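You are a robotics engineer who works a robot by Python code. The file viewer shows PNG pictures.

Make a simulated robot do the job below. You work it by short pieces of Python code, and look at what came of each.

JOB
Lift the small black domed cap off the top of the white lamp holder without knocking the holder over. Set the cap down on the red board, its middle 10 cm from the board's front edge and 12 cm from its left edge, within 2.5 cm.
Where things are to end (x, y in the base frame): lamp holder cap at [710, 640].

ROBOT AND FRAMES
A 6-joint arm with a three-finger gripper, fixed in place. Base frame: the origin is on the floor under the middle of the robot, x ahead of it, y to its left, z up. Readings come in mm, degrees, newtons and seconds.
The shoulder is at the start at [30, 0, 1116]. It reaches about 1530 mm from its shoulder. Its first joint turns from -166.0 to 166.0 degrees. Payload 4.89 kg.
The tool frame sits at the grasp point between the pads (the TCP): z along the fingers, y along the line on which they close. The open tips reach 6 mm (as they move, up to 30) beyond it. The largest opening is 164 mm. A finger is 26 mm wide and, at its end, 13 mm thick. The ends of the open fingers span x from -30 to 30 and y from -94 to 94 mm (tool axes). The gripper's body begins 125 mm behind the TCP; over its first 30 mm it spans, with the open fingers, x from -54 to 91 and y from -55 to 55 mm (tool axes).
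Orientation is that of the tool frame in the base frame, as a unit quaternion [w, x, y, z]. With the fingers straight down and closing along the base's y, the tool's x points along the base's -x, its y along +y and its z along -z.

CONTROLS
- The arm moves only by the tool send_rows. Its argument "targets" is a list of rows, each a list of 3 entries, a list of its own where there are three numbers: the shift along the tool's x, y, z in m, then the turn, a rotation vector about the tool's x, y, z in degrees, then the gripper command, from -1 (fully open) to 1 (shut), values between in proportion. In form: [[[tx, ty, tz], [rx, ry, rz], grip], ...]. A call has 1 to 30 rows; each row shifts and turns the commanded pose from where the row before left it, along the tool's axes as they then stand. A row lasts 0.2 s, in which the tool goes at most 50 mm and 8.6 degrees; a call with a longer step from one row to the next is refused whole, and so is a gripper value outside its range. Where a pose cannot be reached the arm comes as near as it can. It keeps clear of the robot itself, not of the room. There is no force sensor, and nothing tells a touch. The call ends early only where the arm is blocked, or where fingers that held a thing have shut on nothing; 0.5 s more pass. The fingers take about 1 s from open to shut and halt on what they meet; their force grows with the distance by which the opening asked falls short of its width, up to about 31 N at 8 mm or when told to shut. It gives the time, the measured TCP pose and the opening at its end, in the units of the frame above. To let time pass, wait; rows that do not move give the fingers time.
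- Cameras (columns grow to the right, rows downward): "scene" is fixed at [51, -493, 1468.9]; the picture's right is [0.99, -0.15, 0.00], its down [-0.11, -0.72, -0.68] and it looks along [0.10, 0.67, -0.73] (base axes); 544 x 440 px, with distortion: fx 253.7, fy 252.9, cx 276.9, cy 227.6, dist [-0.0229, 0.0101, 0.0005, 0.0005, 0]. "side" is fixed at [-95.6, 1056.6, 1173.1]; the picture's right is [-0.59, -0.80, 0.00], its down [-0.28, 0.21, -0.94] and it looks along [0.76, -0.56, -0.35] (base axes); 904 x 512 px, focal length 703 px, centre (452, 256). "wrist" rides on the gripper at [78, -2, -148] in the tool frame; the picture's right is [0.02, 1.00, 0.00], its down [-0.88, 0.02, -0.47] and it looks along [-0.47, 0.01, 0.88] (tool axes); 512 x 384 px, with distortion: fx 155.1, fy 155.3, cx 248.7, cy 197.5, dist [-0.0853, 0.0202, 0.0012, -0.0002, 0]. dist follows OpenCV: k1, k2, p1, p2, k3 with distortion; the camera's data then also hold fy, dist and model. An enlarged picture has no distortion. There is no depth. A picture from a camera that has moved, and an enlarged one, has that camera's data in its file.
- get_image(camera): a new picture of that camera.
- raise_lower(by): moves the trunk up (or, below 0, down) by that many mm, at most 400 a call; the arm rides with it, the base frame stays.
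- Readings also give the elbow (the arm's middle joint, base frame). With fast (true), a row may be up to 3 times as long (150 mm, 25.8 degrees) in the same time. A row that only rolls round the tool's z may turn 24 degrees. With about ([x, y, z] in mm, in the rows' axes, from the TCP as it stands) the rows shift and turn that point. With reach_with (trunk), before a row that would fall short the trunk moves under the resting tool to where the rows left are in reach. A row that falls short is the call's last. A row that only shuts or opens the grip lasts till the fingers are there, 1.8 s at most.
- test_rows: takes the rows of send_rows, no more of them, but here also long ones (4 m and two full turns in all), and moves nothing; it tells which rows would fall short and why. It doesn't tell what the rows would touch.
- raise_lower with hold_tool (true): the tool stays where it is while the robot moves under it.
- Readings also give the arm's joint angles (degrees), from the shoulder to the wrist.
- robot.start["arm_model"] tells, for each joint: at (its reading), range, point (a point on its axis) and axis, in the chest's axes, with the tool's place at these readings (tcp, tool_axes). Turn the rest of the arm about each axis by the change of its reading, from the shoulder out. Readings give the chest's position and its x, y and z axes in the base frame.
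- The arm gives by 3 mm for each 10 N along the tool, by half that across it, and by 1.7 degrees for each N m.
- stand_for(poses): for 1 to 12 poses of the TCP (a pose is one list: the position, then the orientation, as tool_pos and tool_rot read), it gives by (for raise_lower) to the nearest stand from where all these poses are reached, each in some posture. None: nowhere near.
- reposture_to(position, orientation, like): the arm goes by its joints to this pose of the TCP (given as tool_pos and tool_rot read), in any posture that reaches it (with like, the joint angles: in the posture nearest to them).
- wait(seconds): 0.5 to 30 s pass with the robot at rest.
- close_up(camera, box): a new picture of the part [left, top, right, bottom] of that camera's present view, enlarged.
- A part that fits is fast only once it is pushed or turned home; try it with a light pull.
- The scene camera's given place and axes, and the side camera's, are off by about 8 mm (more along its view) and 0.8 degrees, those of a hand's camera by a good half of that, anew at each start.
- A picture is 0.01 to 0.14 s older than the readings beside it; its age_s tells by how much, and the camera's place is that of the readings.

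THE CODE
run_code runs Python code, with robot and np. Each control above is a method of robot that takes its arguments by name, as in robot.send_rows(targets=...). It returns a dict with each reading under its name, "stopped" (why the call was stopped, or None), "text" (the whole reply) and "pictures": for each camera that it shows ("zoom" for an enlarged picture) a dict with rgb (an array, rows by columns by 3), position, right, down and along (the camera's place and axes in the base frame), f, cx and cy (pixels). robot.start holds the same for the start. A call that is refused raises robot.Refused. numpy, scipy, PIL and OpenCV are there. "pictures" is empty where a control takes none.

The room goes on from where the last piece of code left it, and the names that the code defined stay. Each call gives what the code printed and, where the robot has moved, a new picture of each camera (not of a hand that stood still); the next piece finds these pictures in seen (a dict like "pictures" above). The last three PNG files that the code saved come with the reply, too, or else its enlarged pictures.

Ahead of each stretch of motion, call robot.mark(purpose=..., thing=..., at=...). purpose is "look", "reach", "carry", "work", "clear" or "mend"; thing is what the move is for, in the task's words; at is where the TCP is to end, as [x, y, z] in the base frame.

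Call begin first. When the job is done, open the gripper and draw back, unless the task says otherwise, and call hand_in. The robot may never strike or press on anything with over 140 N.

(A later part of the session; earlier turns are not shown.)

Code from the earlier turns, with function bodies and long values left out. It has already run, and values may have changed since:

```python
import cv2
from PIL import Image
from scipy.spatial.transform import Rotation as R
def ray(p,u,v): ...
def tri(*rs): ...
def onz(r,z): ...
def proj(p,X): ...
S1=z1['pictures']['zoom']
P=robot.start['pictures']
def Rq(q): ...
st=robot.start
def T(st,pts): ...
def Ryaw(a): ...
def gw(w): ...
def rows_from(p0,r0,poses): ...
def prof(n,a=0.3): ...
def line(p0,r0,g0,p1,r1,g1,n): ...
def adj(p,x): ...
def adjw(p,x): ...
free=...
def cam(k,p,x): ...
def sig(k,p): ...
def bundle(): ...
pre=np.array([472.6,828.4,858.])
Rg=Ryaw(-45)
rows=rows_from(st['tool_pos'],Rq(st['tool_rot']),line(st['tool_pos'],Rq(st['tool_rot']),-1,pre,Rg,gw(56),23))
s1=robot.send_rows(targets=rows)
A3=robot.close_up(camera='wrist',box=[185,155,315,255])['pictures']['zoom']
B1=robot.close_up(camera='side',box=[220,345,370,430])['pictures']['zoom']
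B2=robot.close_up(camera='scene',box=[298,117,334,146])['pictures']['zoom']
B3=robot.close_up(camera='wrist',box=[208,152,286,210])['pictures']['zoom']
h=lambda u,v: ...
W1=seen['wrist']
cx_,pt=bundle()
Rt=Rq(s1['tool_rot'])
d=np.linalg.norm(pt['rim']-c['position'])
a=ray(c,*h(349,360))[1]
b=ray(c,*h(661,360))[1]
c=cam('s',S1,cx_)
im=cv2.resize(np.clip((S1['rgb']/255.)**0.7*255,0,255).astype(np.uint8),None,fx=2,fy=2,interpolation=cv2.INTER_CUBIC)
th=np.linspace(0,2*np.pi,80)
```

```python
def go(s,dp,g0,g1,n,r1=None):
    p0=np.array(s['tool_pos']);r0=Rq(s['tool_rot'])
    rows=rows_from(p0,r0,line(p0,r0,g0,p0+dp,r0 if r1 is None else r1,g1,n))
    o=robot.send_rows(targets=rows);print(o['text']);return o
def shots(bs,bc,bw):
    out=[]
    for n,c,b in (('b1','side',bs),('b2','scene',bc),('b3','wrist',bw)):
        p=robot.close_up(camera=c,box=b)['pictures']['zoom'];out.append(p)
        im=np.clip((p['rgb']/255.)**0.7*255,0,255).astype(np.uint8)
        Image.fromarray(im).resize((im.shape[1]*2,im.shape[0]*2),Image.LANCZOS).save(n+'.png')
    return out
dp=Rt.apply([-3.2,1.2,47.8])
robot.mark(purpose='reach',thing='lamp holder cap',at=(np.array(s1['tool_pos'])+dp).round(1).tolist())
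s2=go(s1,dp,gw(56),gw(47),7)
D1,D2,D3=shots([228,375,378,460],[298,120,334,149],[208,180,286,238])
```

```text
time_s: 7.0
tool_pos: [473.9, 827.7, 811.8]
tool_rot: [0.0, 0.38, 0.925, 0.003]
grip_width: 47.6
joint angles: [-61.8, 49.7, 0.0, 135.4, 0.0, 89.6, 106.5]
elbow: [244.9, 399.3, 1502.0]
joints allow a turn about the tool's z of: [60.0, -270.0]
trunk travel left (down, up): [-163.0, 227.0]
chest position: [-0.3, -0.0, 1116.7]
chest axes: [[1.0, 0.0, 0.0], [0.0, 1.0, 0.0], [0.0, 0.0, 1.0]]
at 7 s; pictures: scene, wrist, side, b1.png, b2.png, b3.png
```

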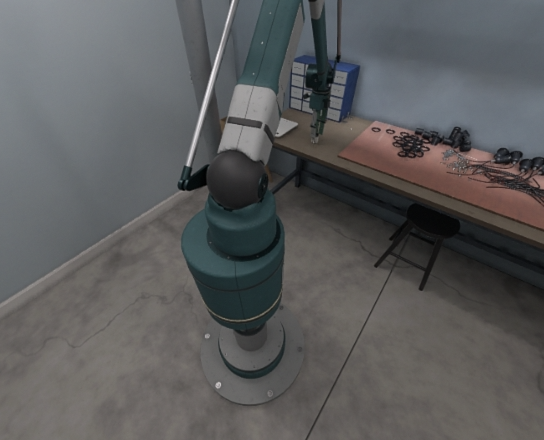

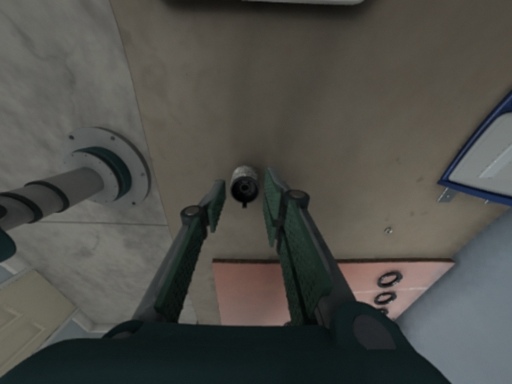

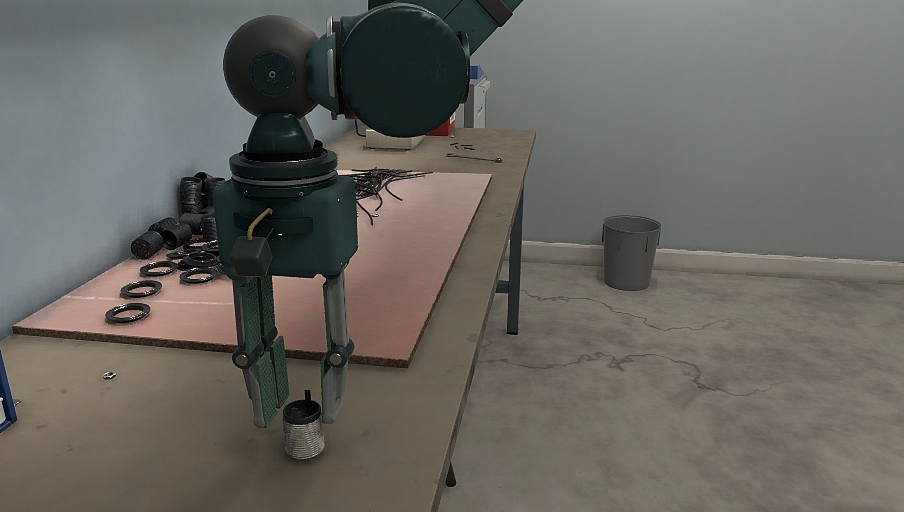

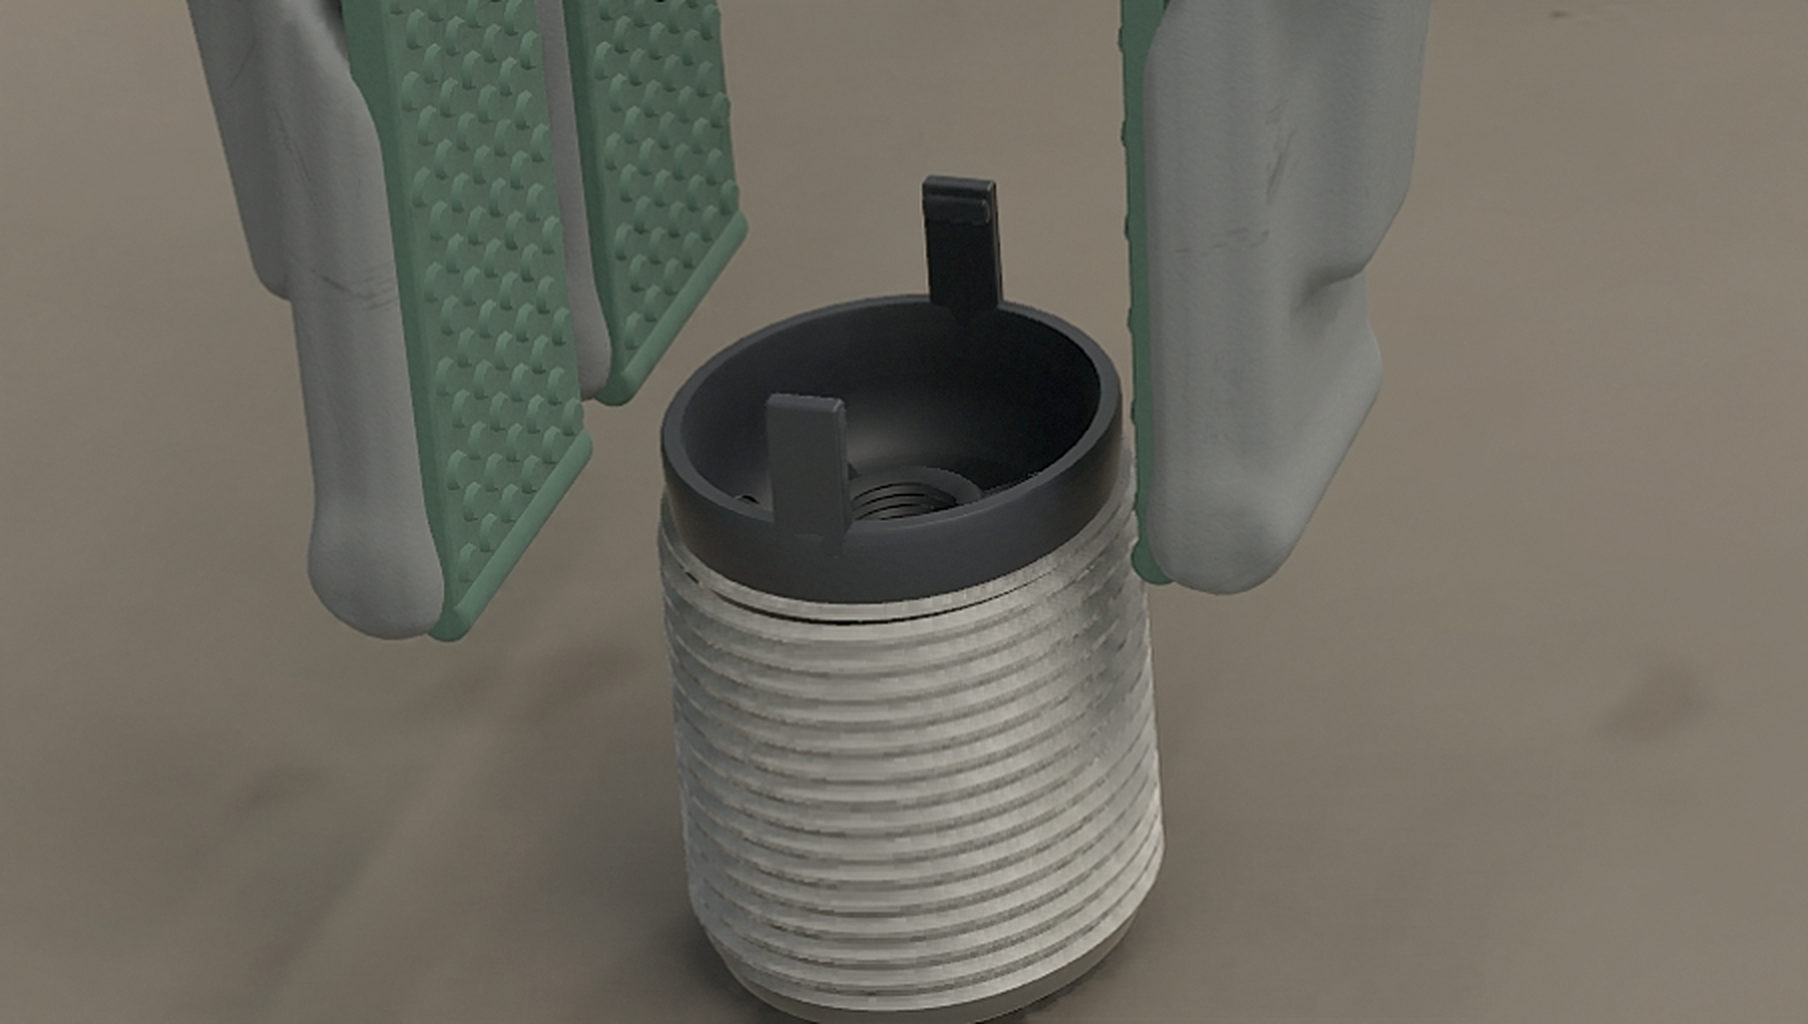

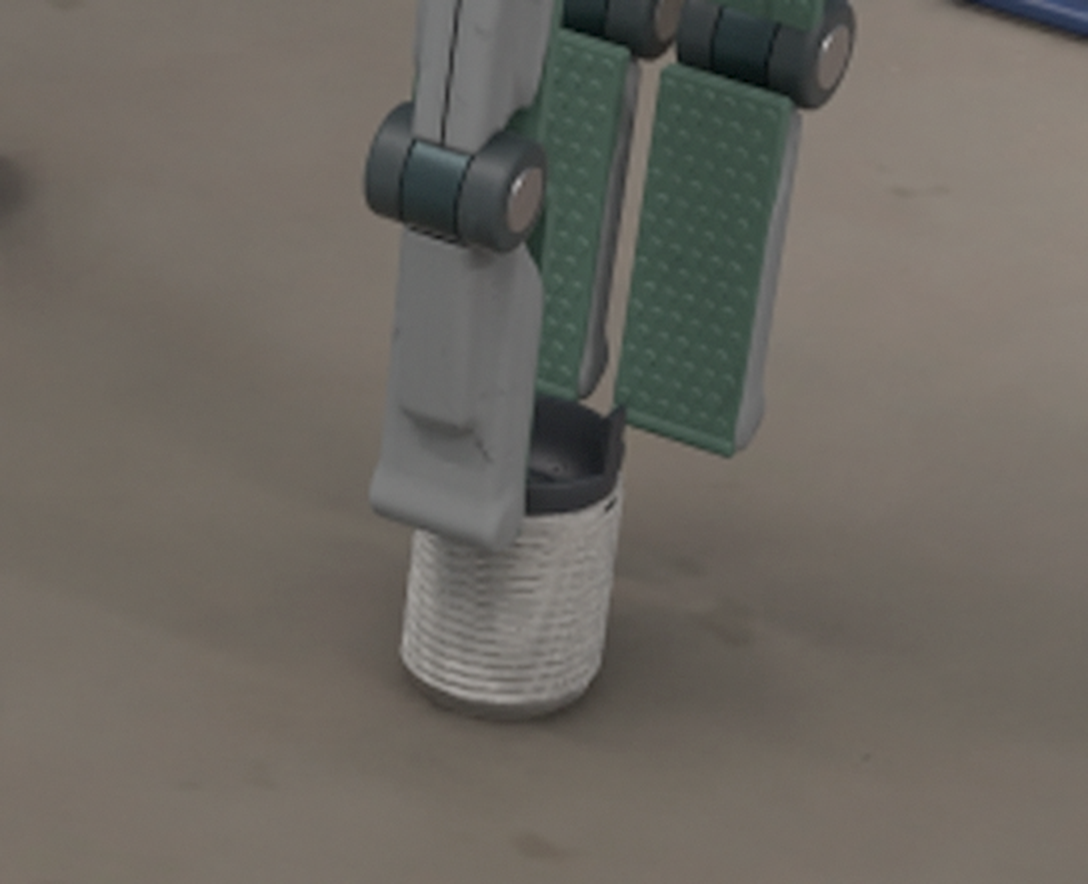

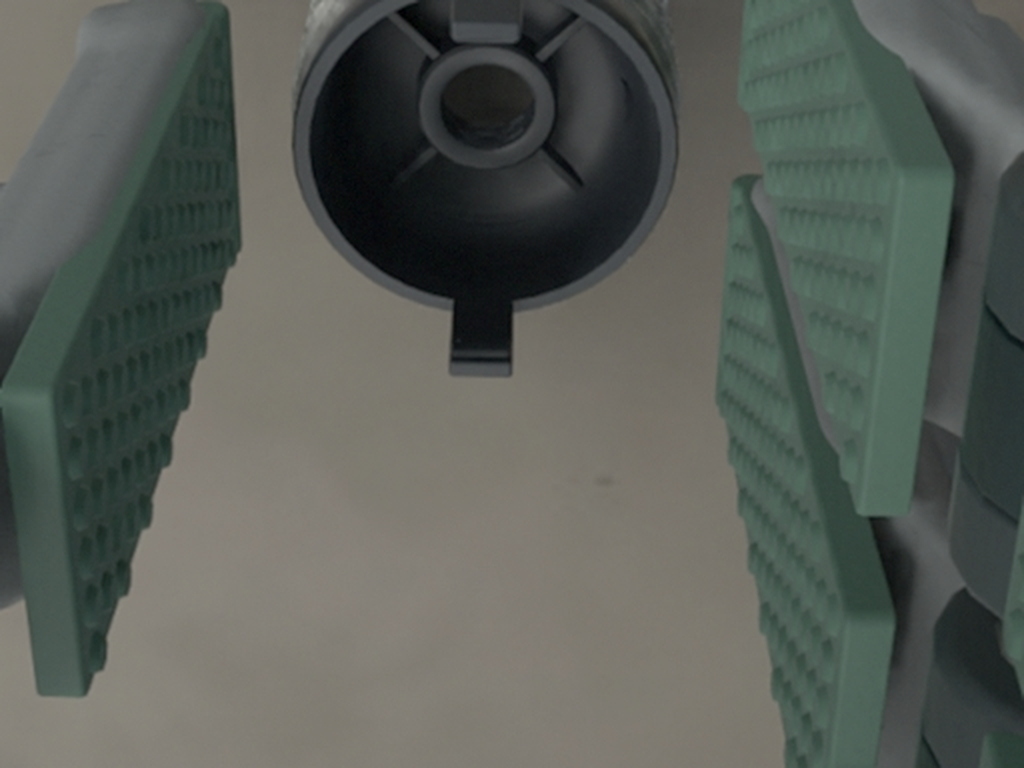

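```python
def tr(obs): return tri(*[ray(cam(k,p,cx_),*uv) for k,p,uv in obs])
Rt2=Rq(s2['tool_rot'])
rim2,e=tr([('s',D1,h(892,412)),('w',D3,h(486,130))]);print(rim2,e,pt['rim'])
for n,o in {'f-5':[('s',D1,h(612,386)),('c',D2,h(620,409)),('w',D3,h(746,190))],'f-29':[('s',D1,h(730,228)),('c',D2,h(728,448))],'f+5':[('s',D1,h(574,445)),('c',D2,h(575,393))],'th':[('s',D1,h(1157,560)),('w',D3,h(213,16))]}.items():
    X,e=tr(o);print(n,Rt2.inv().apply(X-pt['rim']).round(1),Rt2.inv().apply(X-rim2).round(1),np.round(e,2))
```

```text
[472.39179827 826.29688624 785.9027669 ] [np.float64(0.1926883258808351), np.float64(0.19268832588062432)] [473.59140698 825.77073804 785.06428817]
f-5 [-5.8 25.8  3.1] [-7.1 26.3  3.9] [0.93 0.5  0.82]
f-29 [-29.5  25.5   3.1] [-30.8  25.9   4. ] [0.17 0.17]
f+5 [ 4.2 25.8  2.8] [ 2.9 26.2  3.6] [0.54 0.54]
th [ 10.7 -26.2   3.7] [  9.5 -25.7   4.5] [0.22 0.22]
at 7 s; pictures: none, as the robot has not moved
```

```python
Z=[0,0,0]
s3=robot.send_rows(targets=[[Z,Z,gw(29.5)],[Z,Z,gw(29.5)]]);print(s3['text'])
E1,E2,E3=shots([228,380,378,465],[298,120,334,149],[208,158,286,216])
```

```text
time_s: 7.9
tool_pos: [473.9, 827.8, 812.1]
tool_rot: [0.0, 0.38, 0.925, 0.003]
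grip_width: 35.5
joint angles: [-61.8, 49.7, 0.0, 135.4, 0.0, 89.6, 106.5]
elbow: [244.9, 399.3, 1502.0]
joints allow a turn about the tool's z of: [60.0, -270.0]
trunk travel left (down, up): [-163.0, 227.0]
chest position: [-0.3, -0.0, 1116.7]
chest axes: [[1.0, 0.0, 0.0], [0.0, 1.0, 0.0], [0.0, 0.0, 1.0]]
at 8 s; pictures: scene, wrist, side, b1.png, b2.png, b3.png
```

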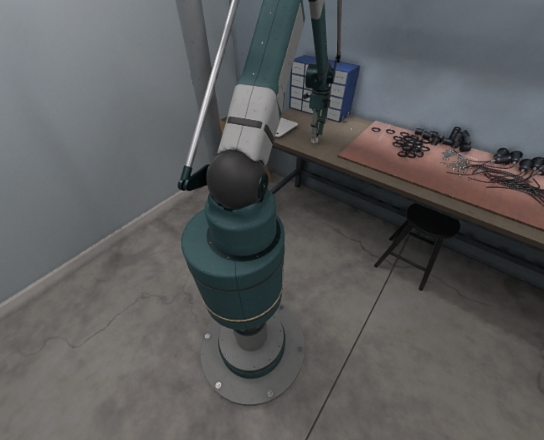

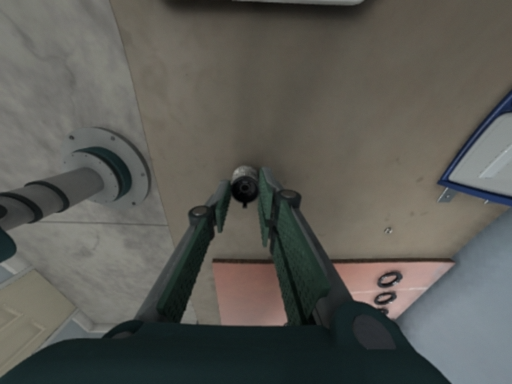

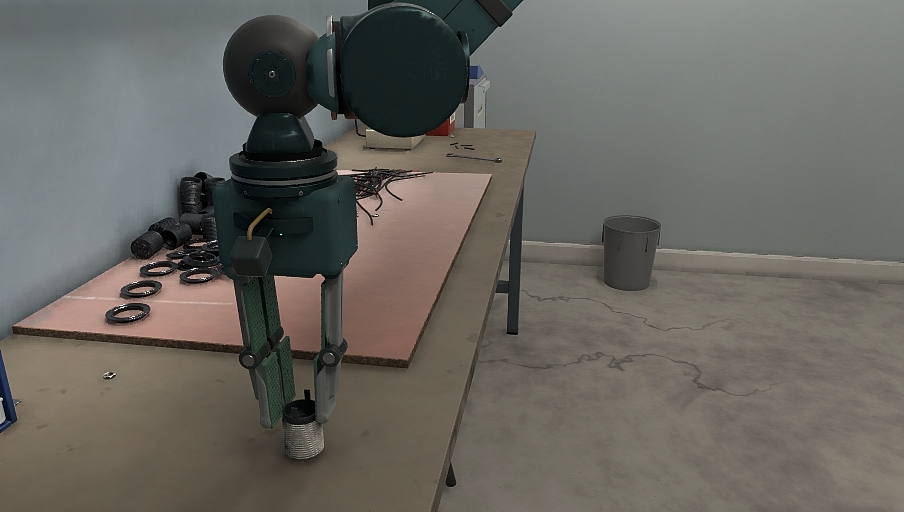

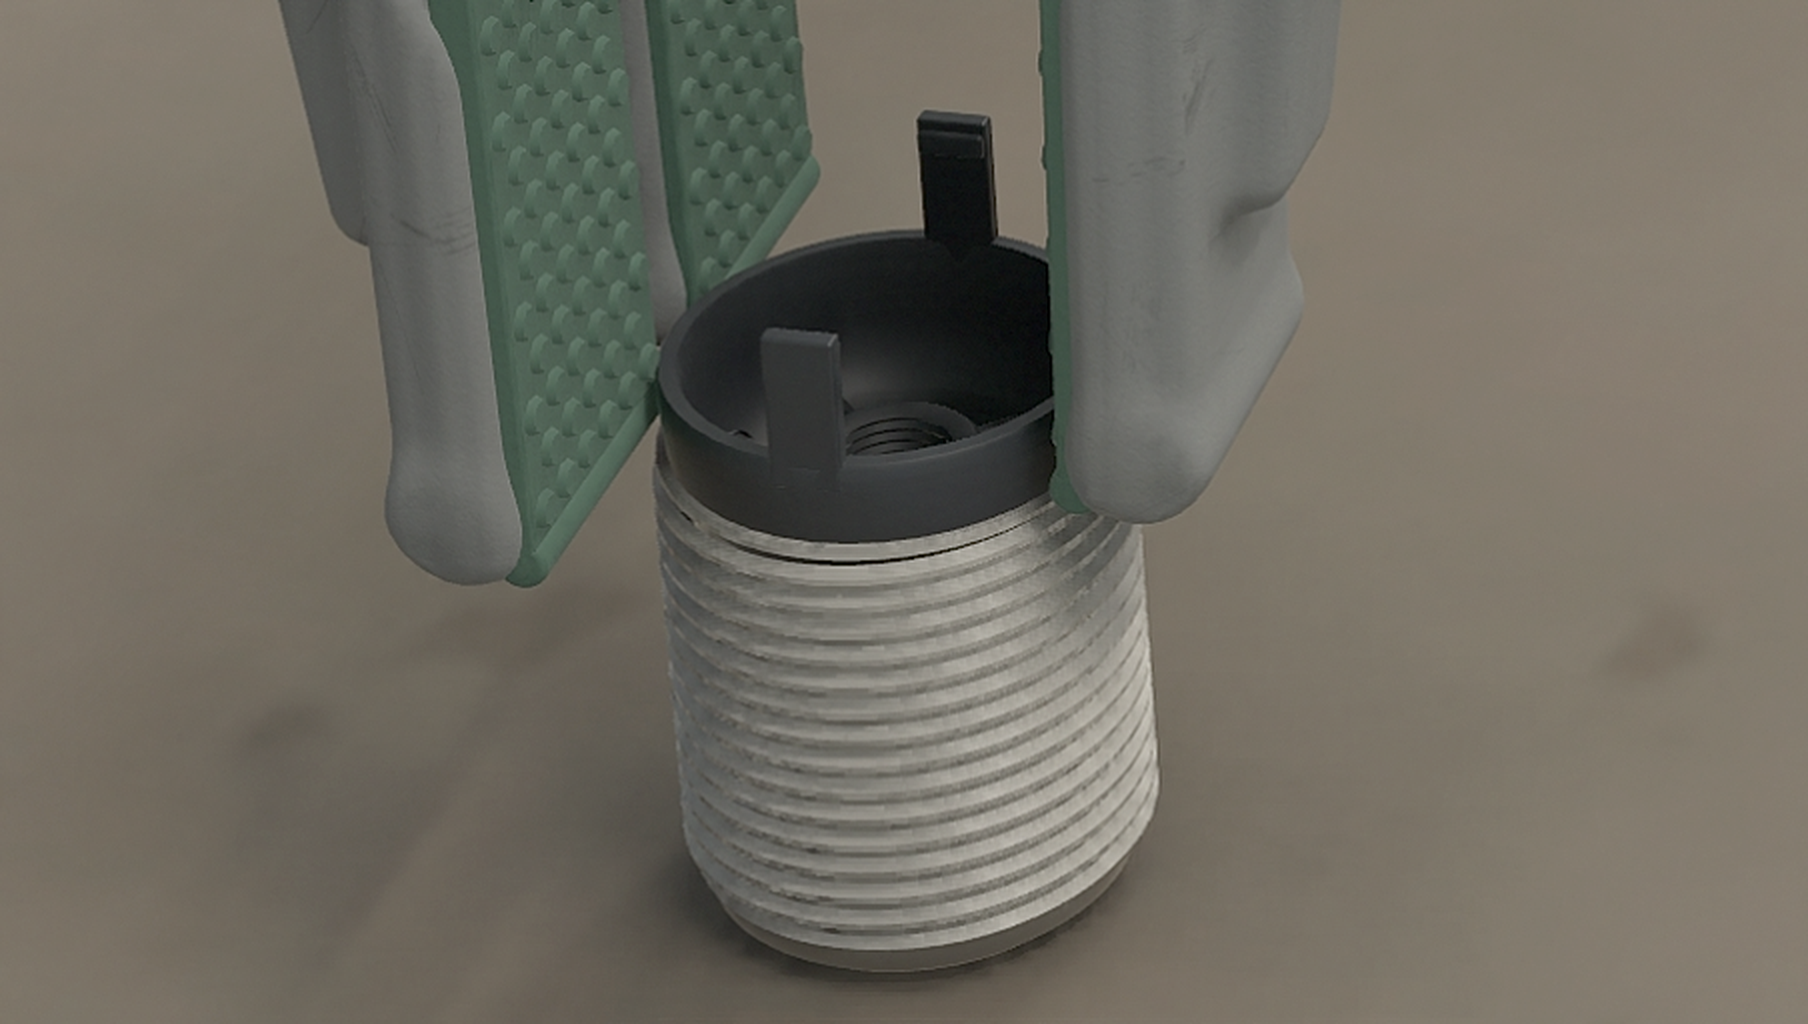

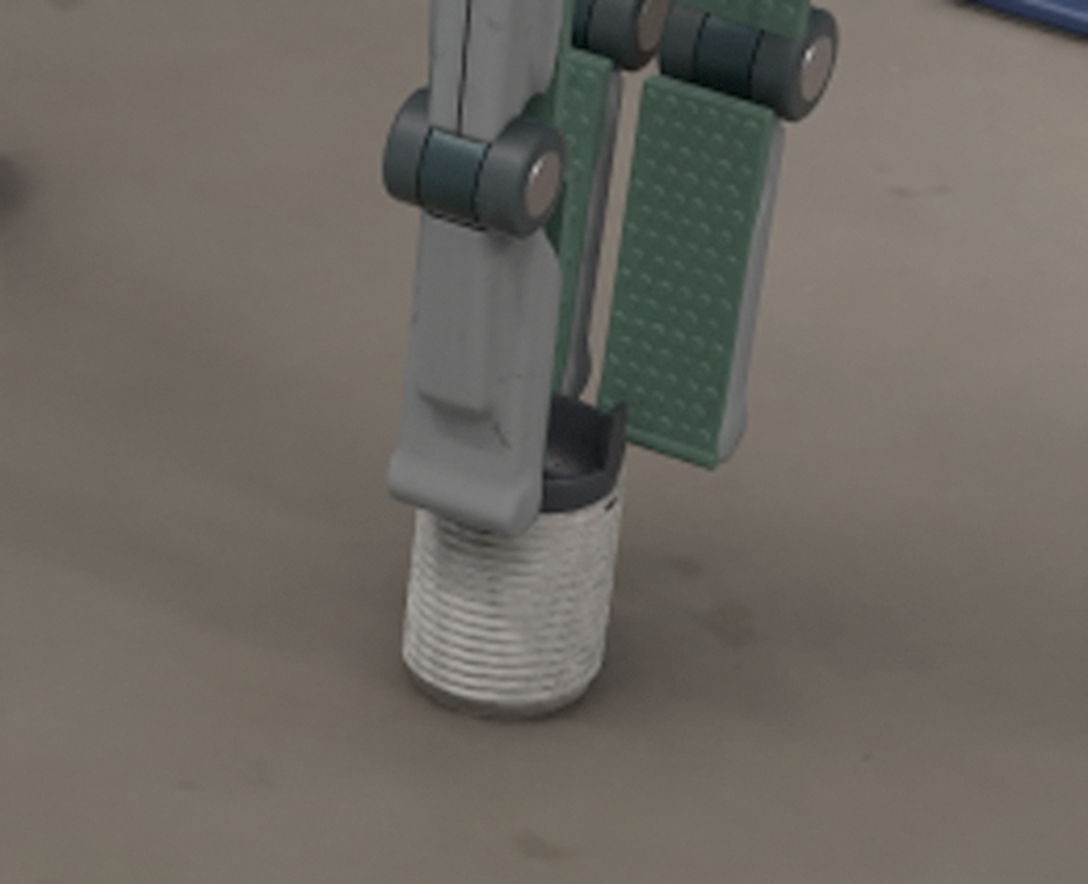

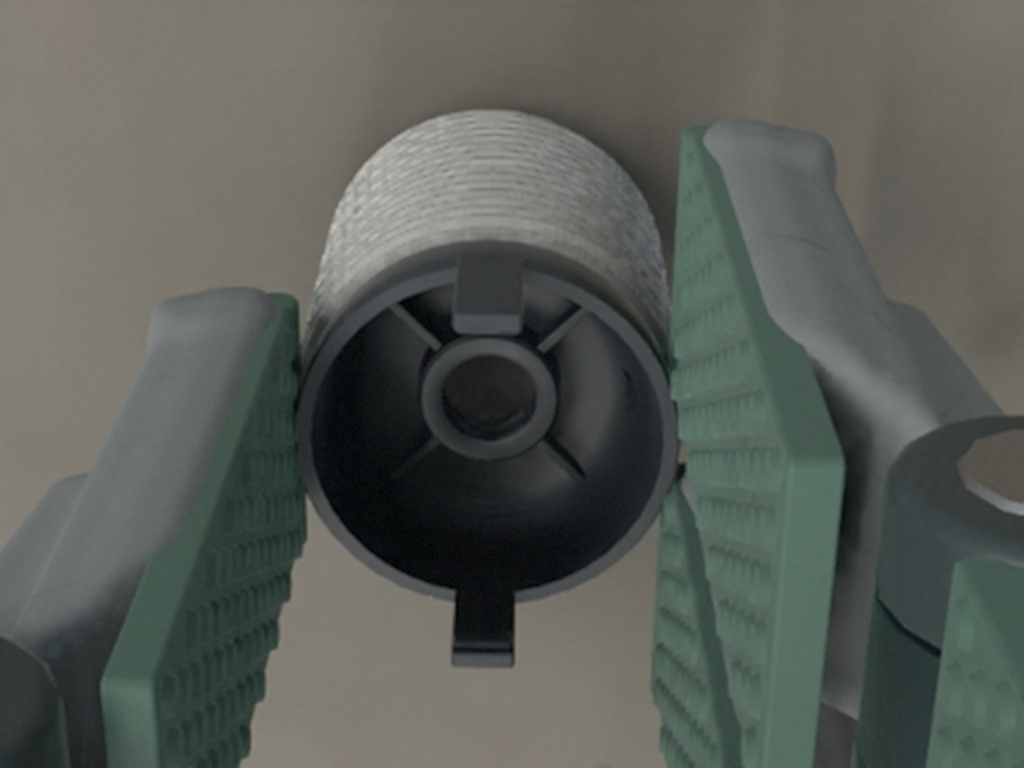

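```python
robot.mark(purpose='carry',thing='lamp holder cap',at=[710,640,798])
gc=gw(29.5)
s4=go(s3,np.array([0,0,42.]),gc,gc,6)
F1,F2,F3=shots([200,345,410,465],[296,117,338,151],[208,152,286,210])
```

```text
time_s: 9.4
tool_pos: [473.8, 826.2, 854.0]
tool_rot: [0.0, 0.38, 0.925, 0.003]
grip_width: 35.5
joint angles: [-61.8, 46.9, 0.0, 132.4, 0.0, 89.6, 106.5]
elbow: [233.5, 381.8, 1521.8]
joints allow a turn about the tool's z of: [60.0, -270.0]
trunk travel left (down, up): [-163.0, 227.0]
chest position: [-0.3, -0.0, 1116.7]
chest axes: [[1.0, 0.0, 0.0], [0.0, 1.0, 0.0], [0.0, 0.0, 1.0]]
at 9 s; pictures: scene, wrist, side, b1.png, b2.png, b3.png
```

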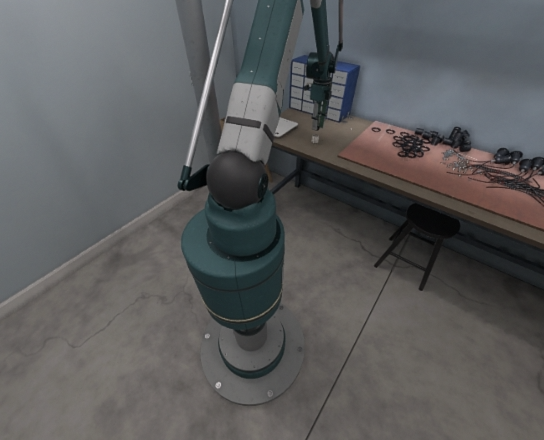

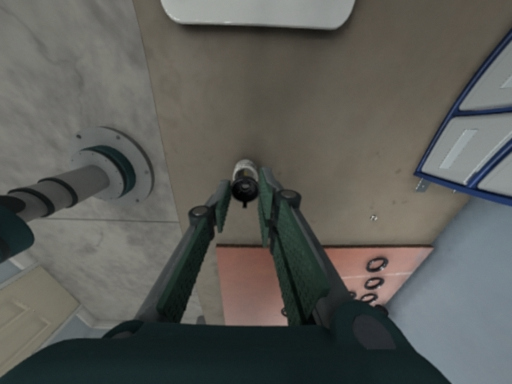

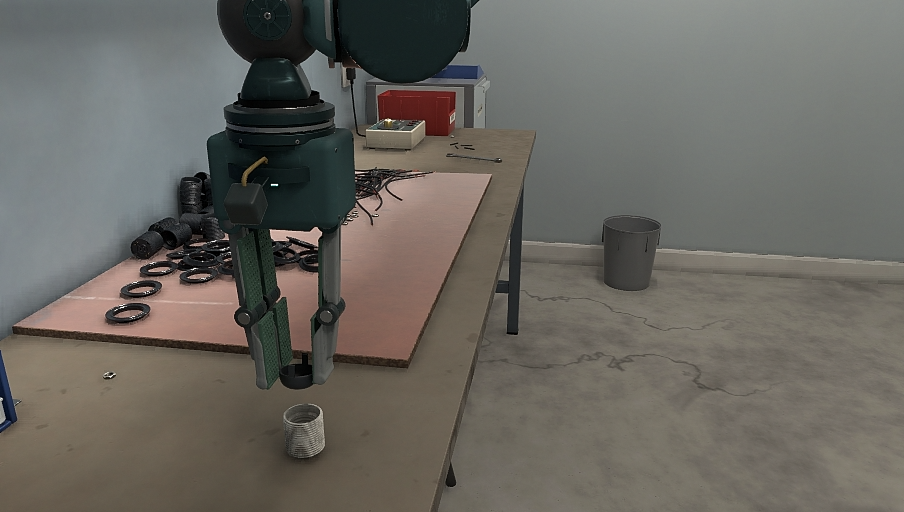

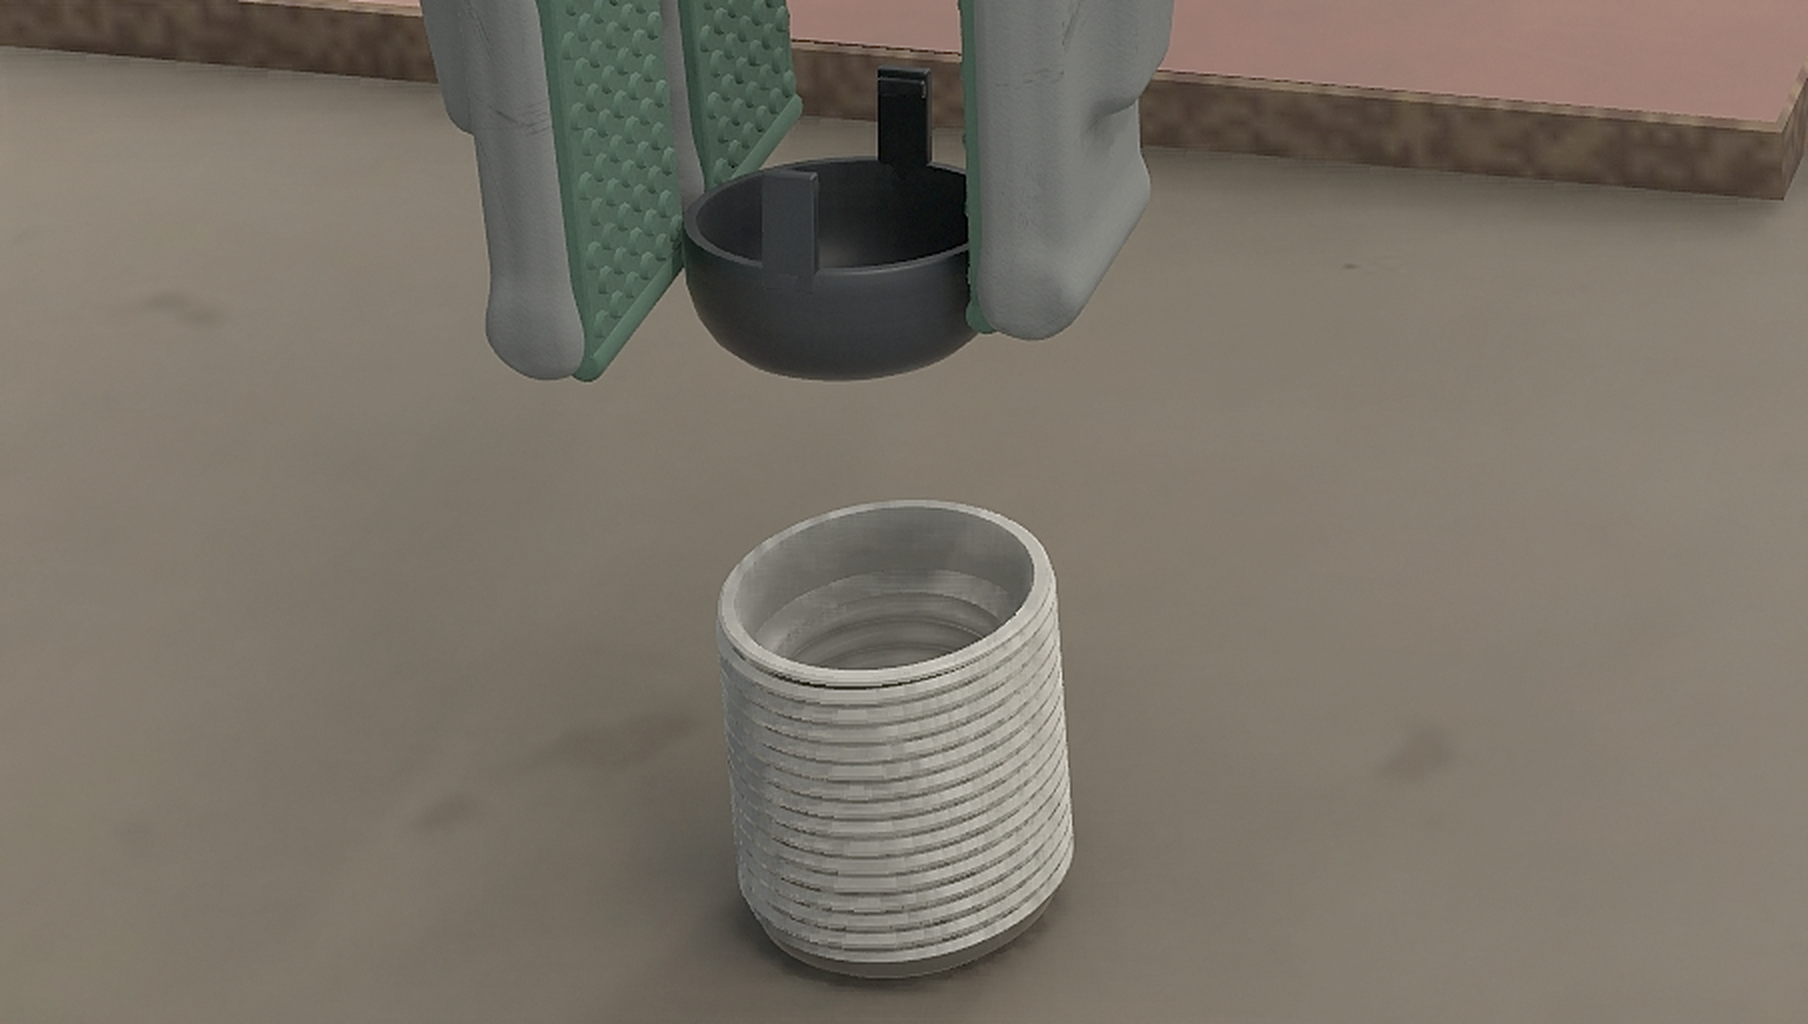

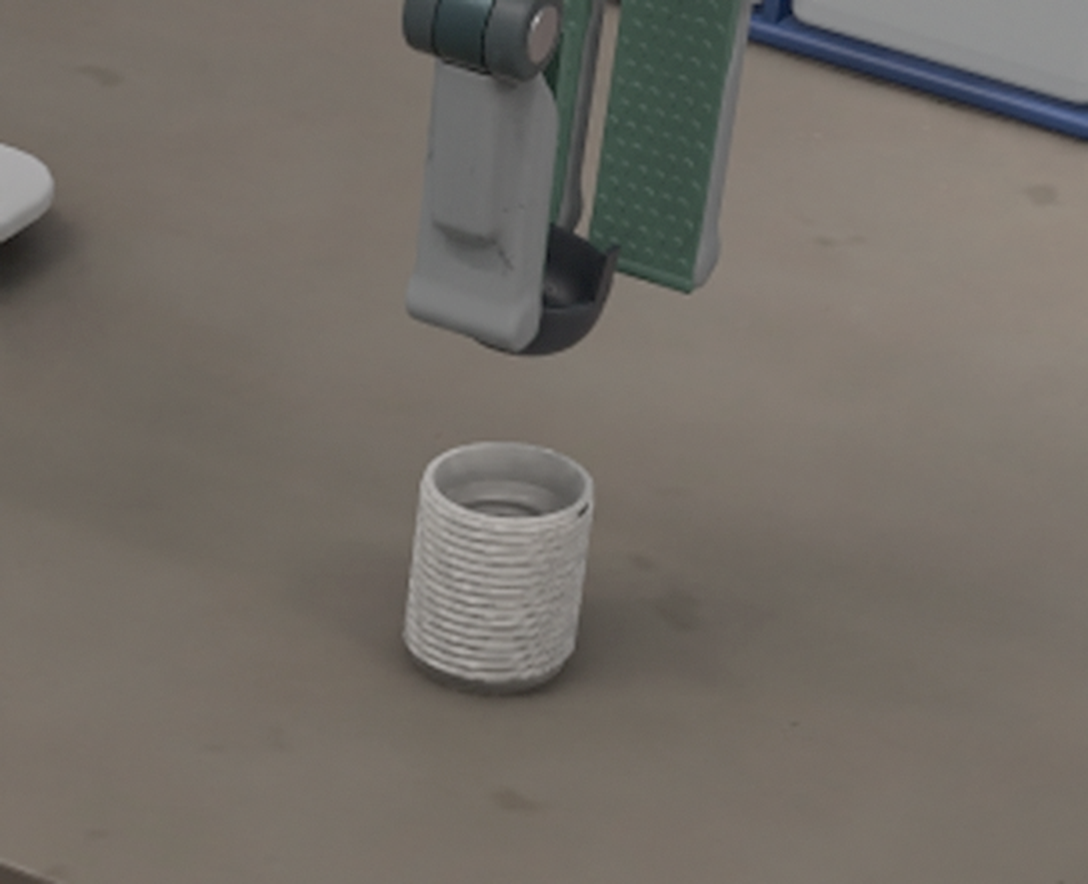

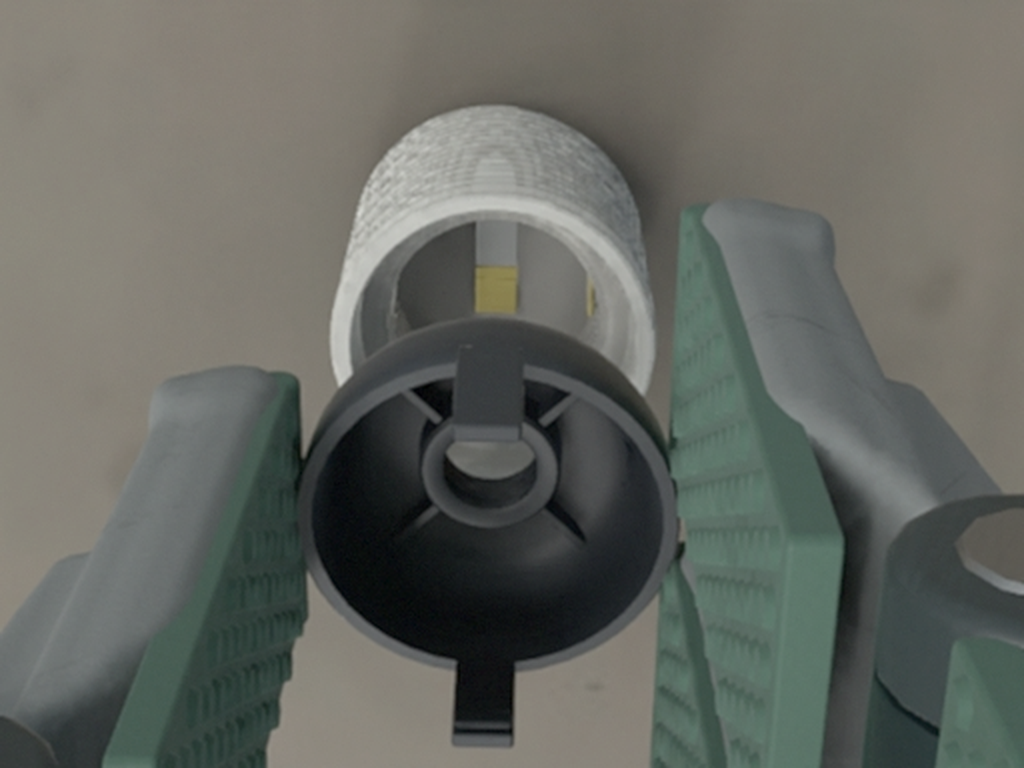

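```python
Rt4=Rq(s4['tool_rot']);p4=np.array(s4['tool_pos'])
q={}
for n,o in {'t1':[('s',F1,h(790,175)),('w',F3,h(488,432))],'t2':[('s',F1,h(904,71)),('w',F3,h(483,738))],'rim':[('s',F1,h(847,214)),('w',F3,h(488,515))],'th':[('s',F1,h(984,316)),('w',F3,h(282,388))],'f29':[('s',F1,h(587,364)),('w',F3,h(697,221))]}.items():
    X,e=tr(o);q[n]=Rt4.inv().apply(X-p4);print(n,q[n].round(1),np.round(e,2))
d=q['t1']-q['t2'];tilt=np.degrees(np.arctan2(-d[2],d[0]));print('tilt',tilt,np.linalg.norm(d))
# same measure before lifting
Rt3=Rq(s3['tool_rot']);a=tr([('s',E1,h(801,334)),('w',E3,h(488,323))])[0];b=tr([('s',E1,h(955,117)),('w',E3,h(483,659))])[0]
d=Rt3.inv().apply(a-b);print('tilt before',np.degrees(np.arctan2(-d[2],d[0])),np.linalg.norm(d))
c=cam('s',F1,cx_);im=cv2.resize(np.clip((F1['rgb']/255.)**0.7*255,0,255).astype(np.uint8),None,fx=4,fy=4,interpolation=cv2.INTER_CUBIC)
Rc=R.from_euler('y',tilt,degrees=True)
for dz,r,col in((0,18,(255,0,0)),(6.5,17.3,(0,255,0)),(12,14,(255,255,0)),(16,7,(0,128,255))):
    X=p4+Rt4.apply(q['rim']+Rc.apply(np.stack([r*np.cos(th),r*np.sin(th),0*th+dz],1)))
    for u in proj(c,X): cv2.circle(im,(int(u[0]*4),int(u[1]*4)),2,col,-1)
Image.fromarray(im[50:900,1150:2200]).save('o.png')
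```

```text
t1 [14.4  0.4 12.6] [0.31 0.31]
t2 [-19.9   0.2  17.9] [0.21 0.21]
rim [ 0.2  0.2 25.4] [0.39 0.39]
th [ 10.7 -19.3  30.2] [0.32 0.32]
f29 [28.  19.1 30.1] [0.08 0.08]
tilt 8.835938965390975 34.74356996550402
tilt before 1.590303750262164 34.99941016549105
at 9 s; pictures: o.png
```

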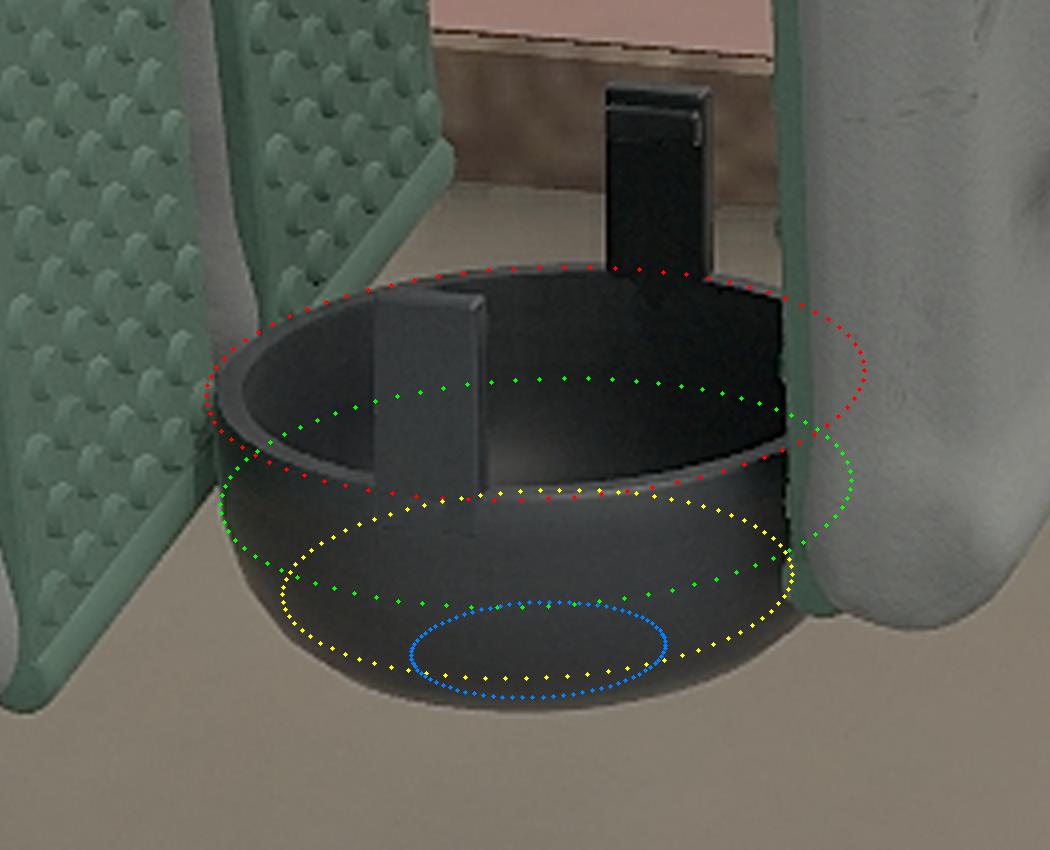

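```python
Rp=Rt4*R.from_euler('y',-7.5,degrees=True)
off=Rp.apply([0.5,0,34])
goal=np.array([710-off[0],640-off[1],808.]);print(goal)
rv=(Rt4.inv()*Rp).as_rotvec()
poses=[]
for s in prof(13,0.4):
    p=p4+(goal-p4)*s;p[2]=p4[2]+(goal[2]-p4[2])*s**3
    poses.append((p,Rt4*R.from_rotvec(rv*s),gc))
robot.mark(purpose='carry',thing='lamp holder cap',at=[round(goal[0],1),round(goal[1],1),791])
s5=robot.send_rows(targets=rows_from(p4,Rt4,poses));print(s5['text'])
X=np.array([710,640,768.])
us=proj(cam('s',P['side'],cx_),X)[0].round().astype(int).tolist();uc=proj(cam('c',P['scene'],cx_),X)[0].round().astype(int).tolist()
bs=[us[0]-75,us[1]-42,us[0]+75,us[1]+43];bc=[uc[0]-21,uc[1]-17,uc[0]+21,uc[1]+17];bw=[208,152,286,210]
H1,H2,H3=shots(bs,bc,bw)
```

```text
[707.11928835 642.58380847 808.        ]
time_s: 12.5
tool_pos: [705.7, 642.4, 808.9]
tool_rot: [0.06, 0.379, 0.923, -0.024]
grip_width: 35.5
joint angles: [-45.9, 49.9, 0.0, 136.2, -7.4, 90.0, 90.6]
elbow: [344.5, 326.9, 1496.2]
joints allow a turn about the tool's z of: [80.0, -260.0]
trunk travel left (down, up): [-163.0, 227.0]
chest position: [-0.3, -0.0, 1116.7]
chest axes: [[1.0, -0.0001, 0.0], [0.0001, 1.0, 0.0], [0.0, 0.0, 1.0]]
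at 12 s; pictures: scene, wrist, side, b1.png, b2.png, b3.png
```

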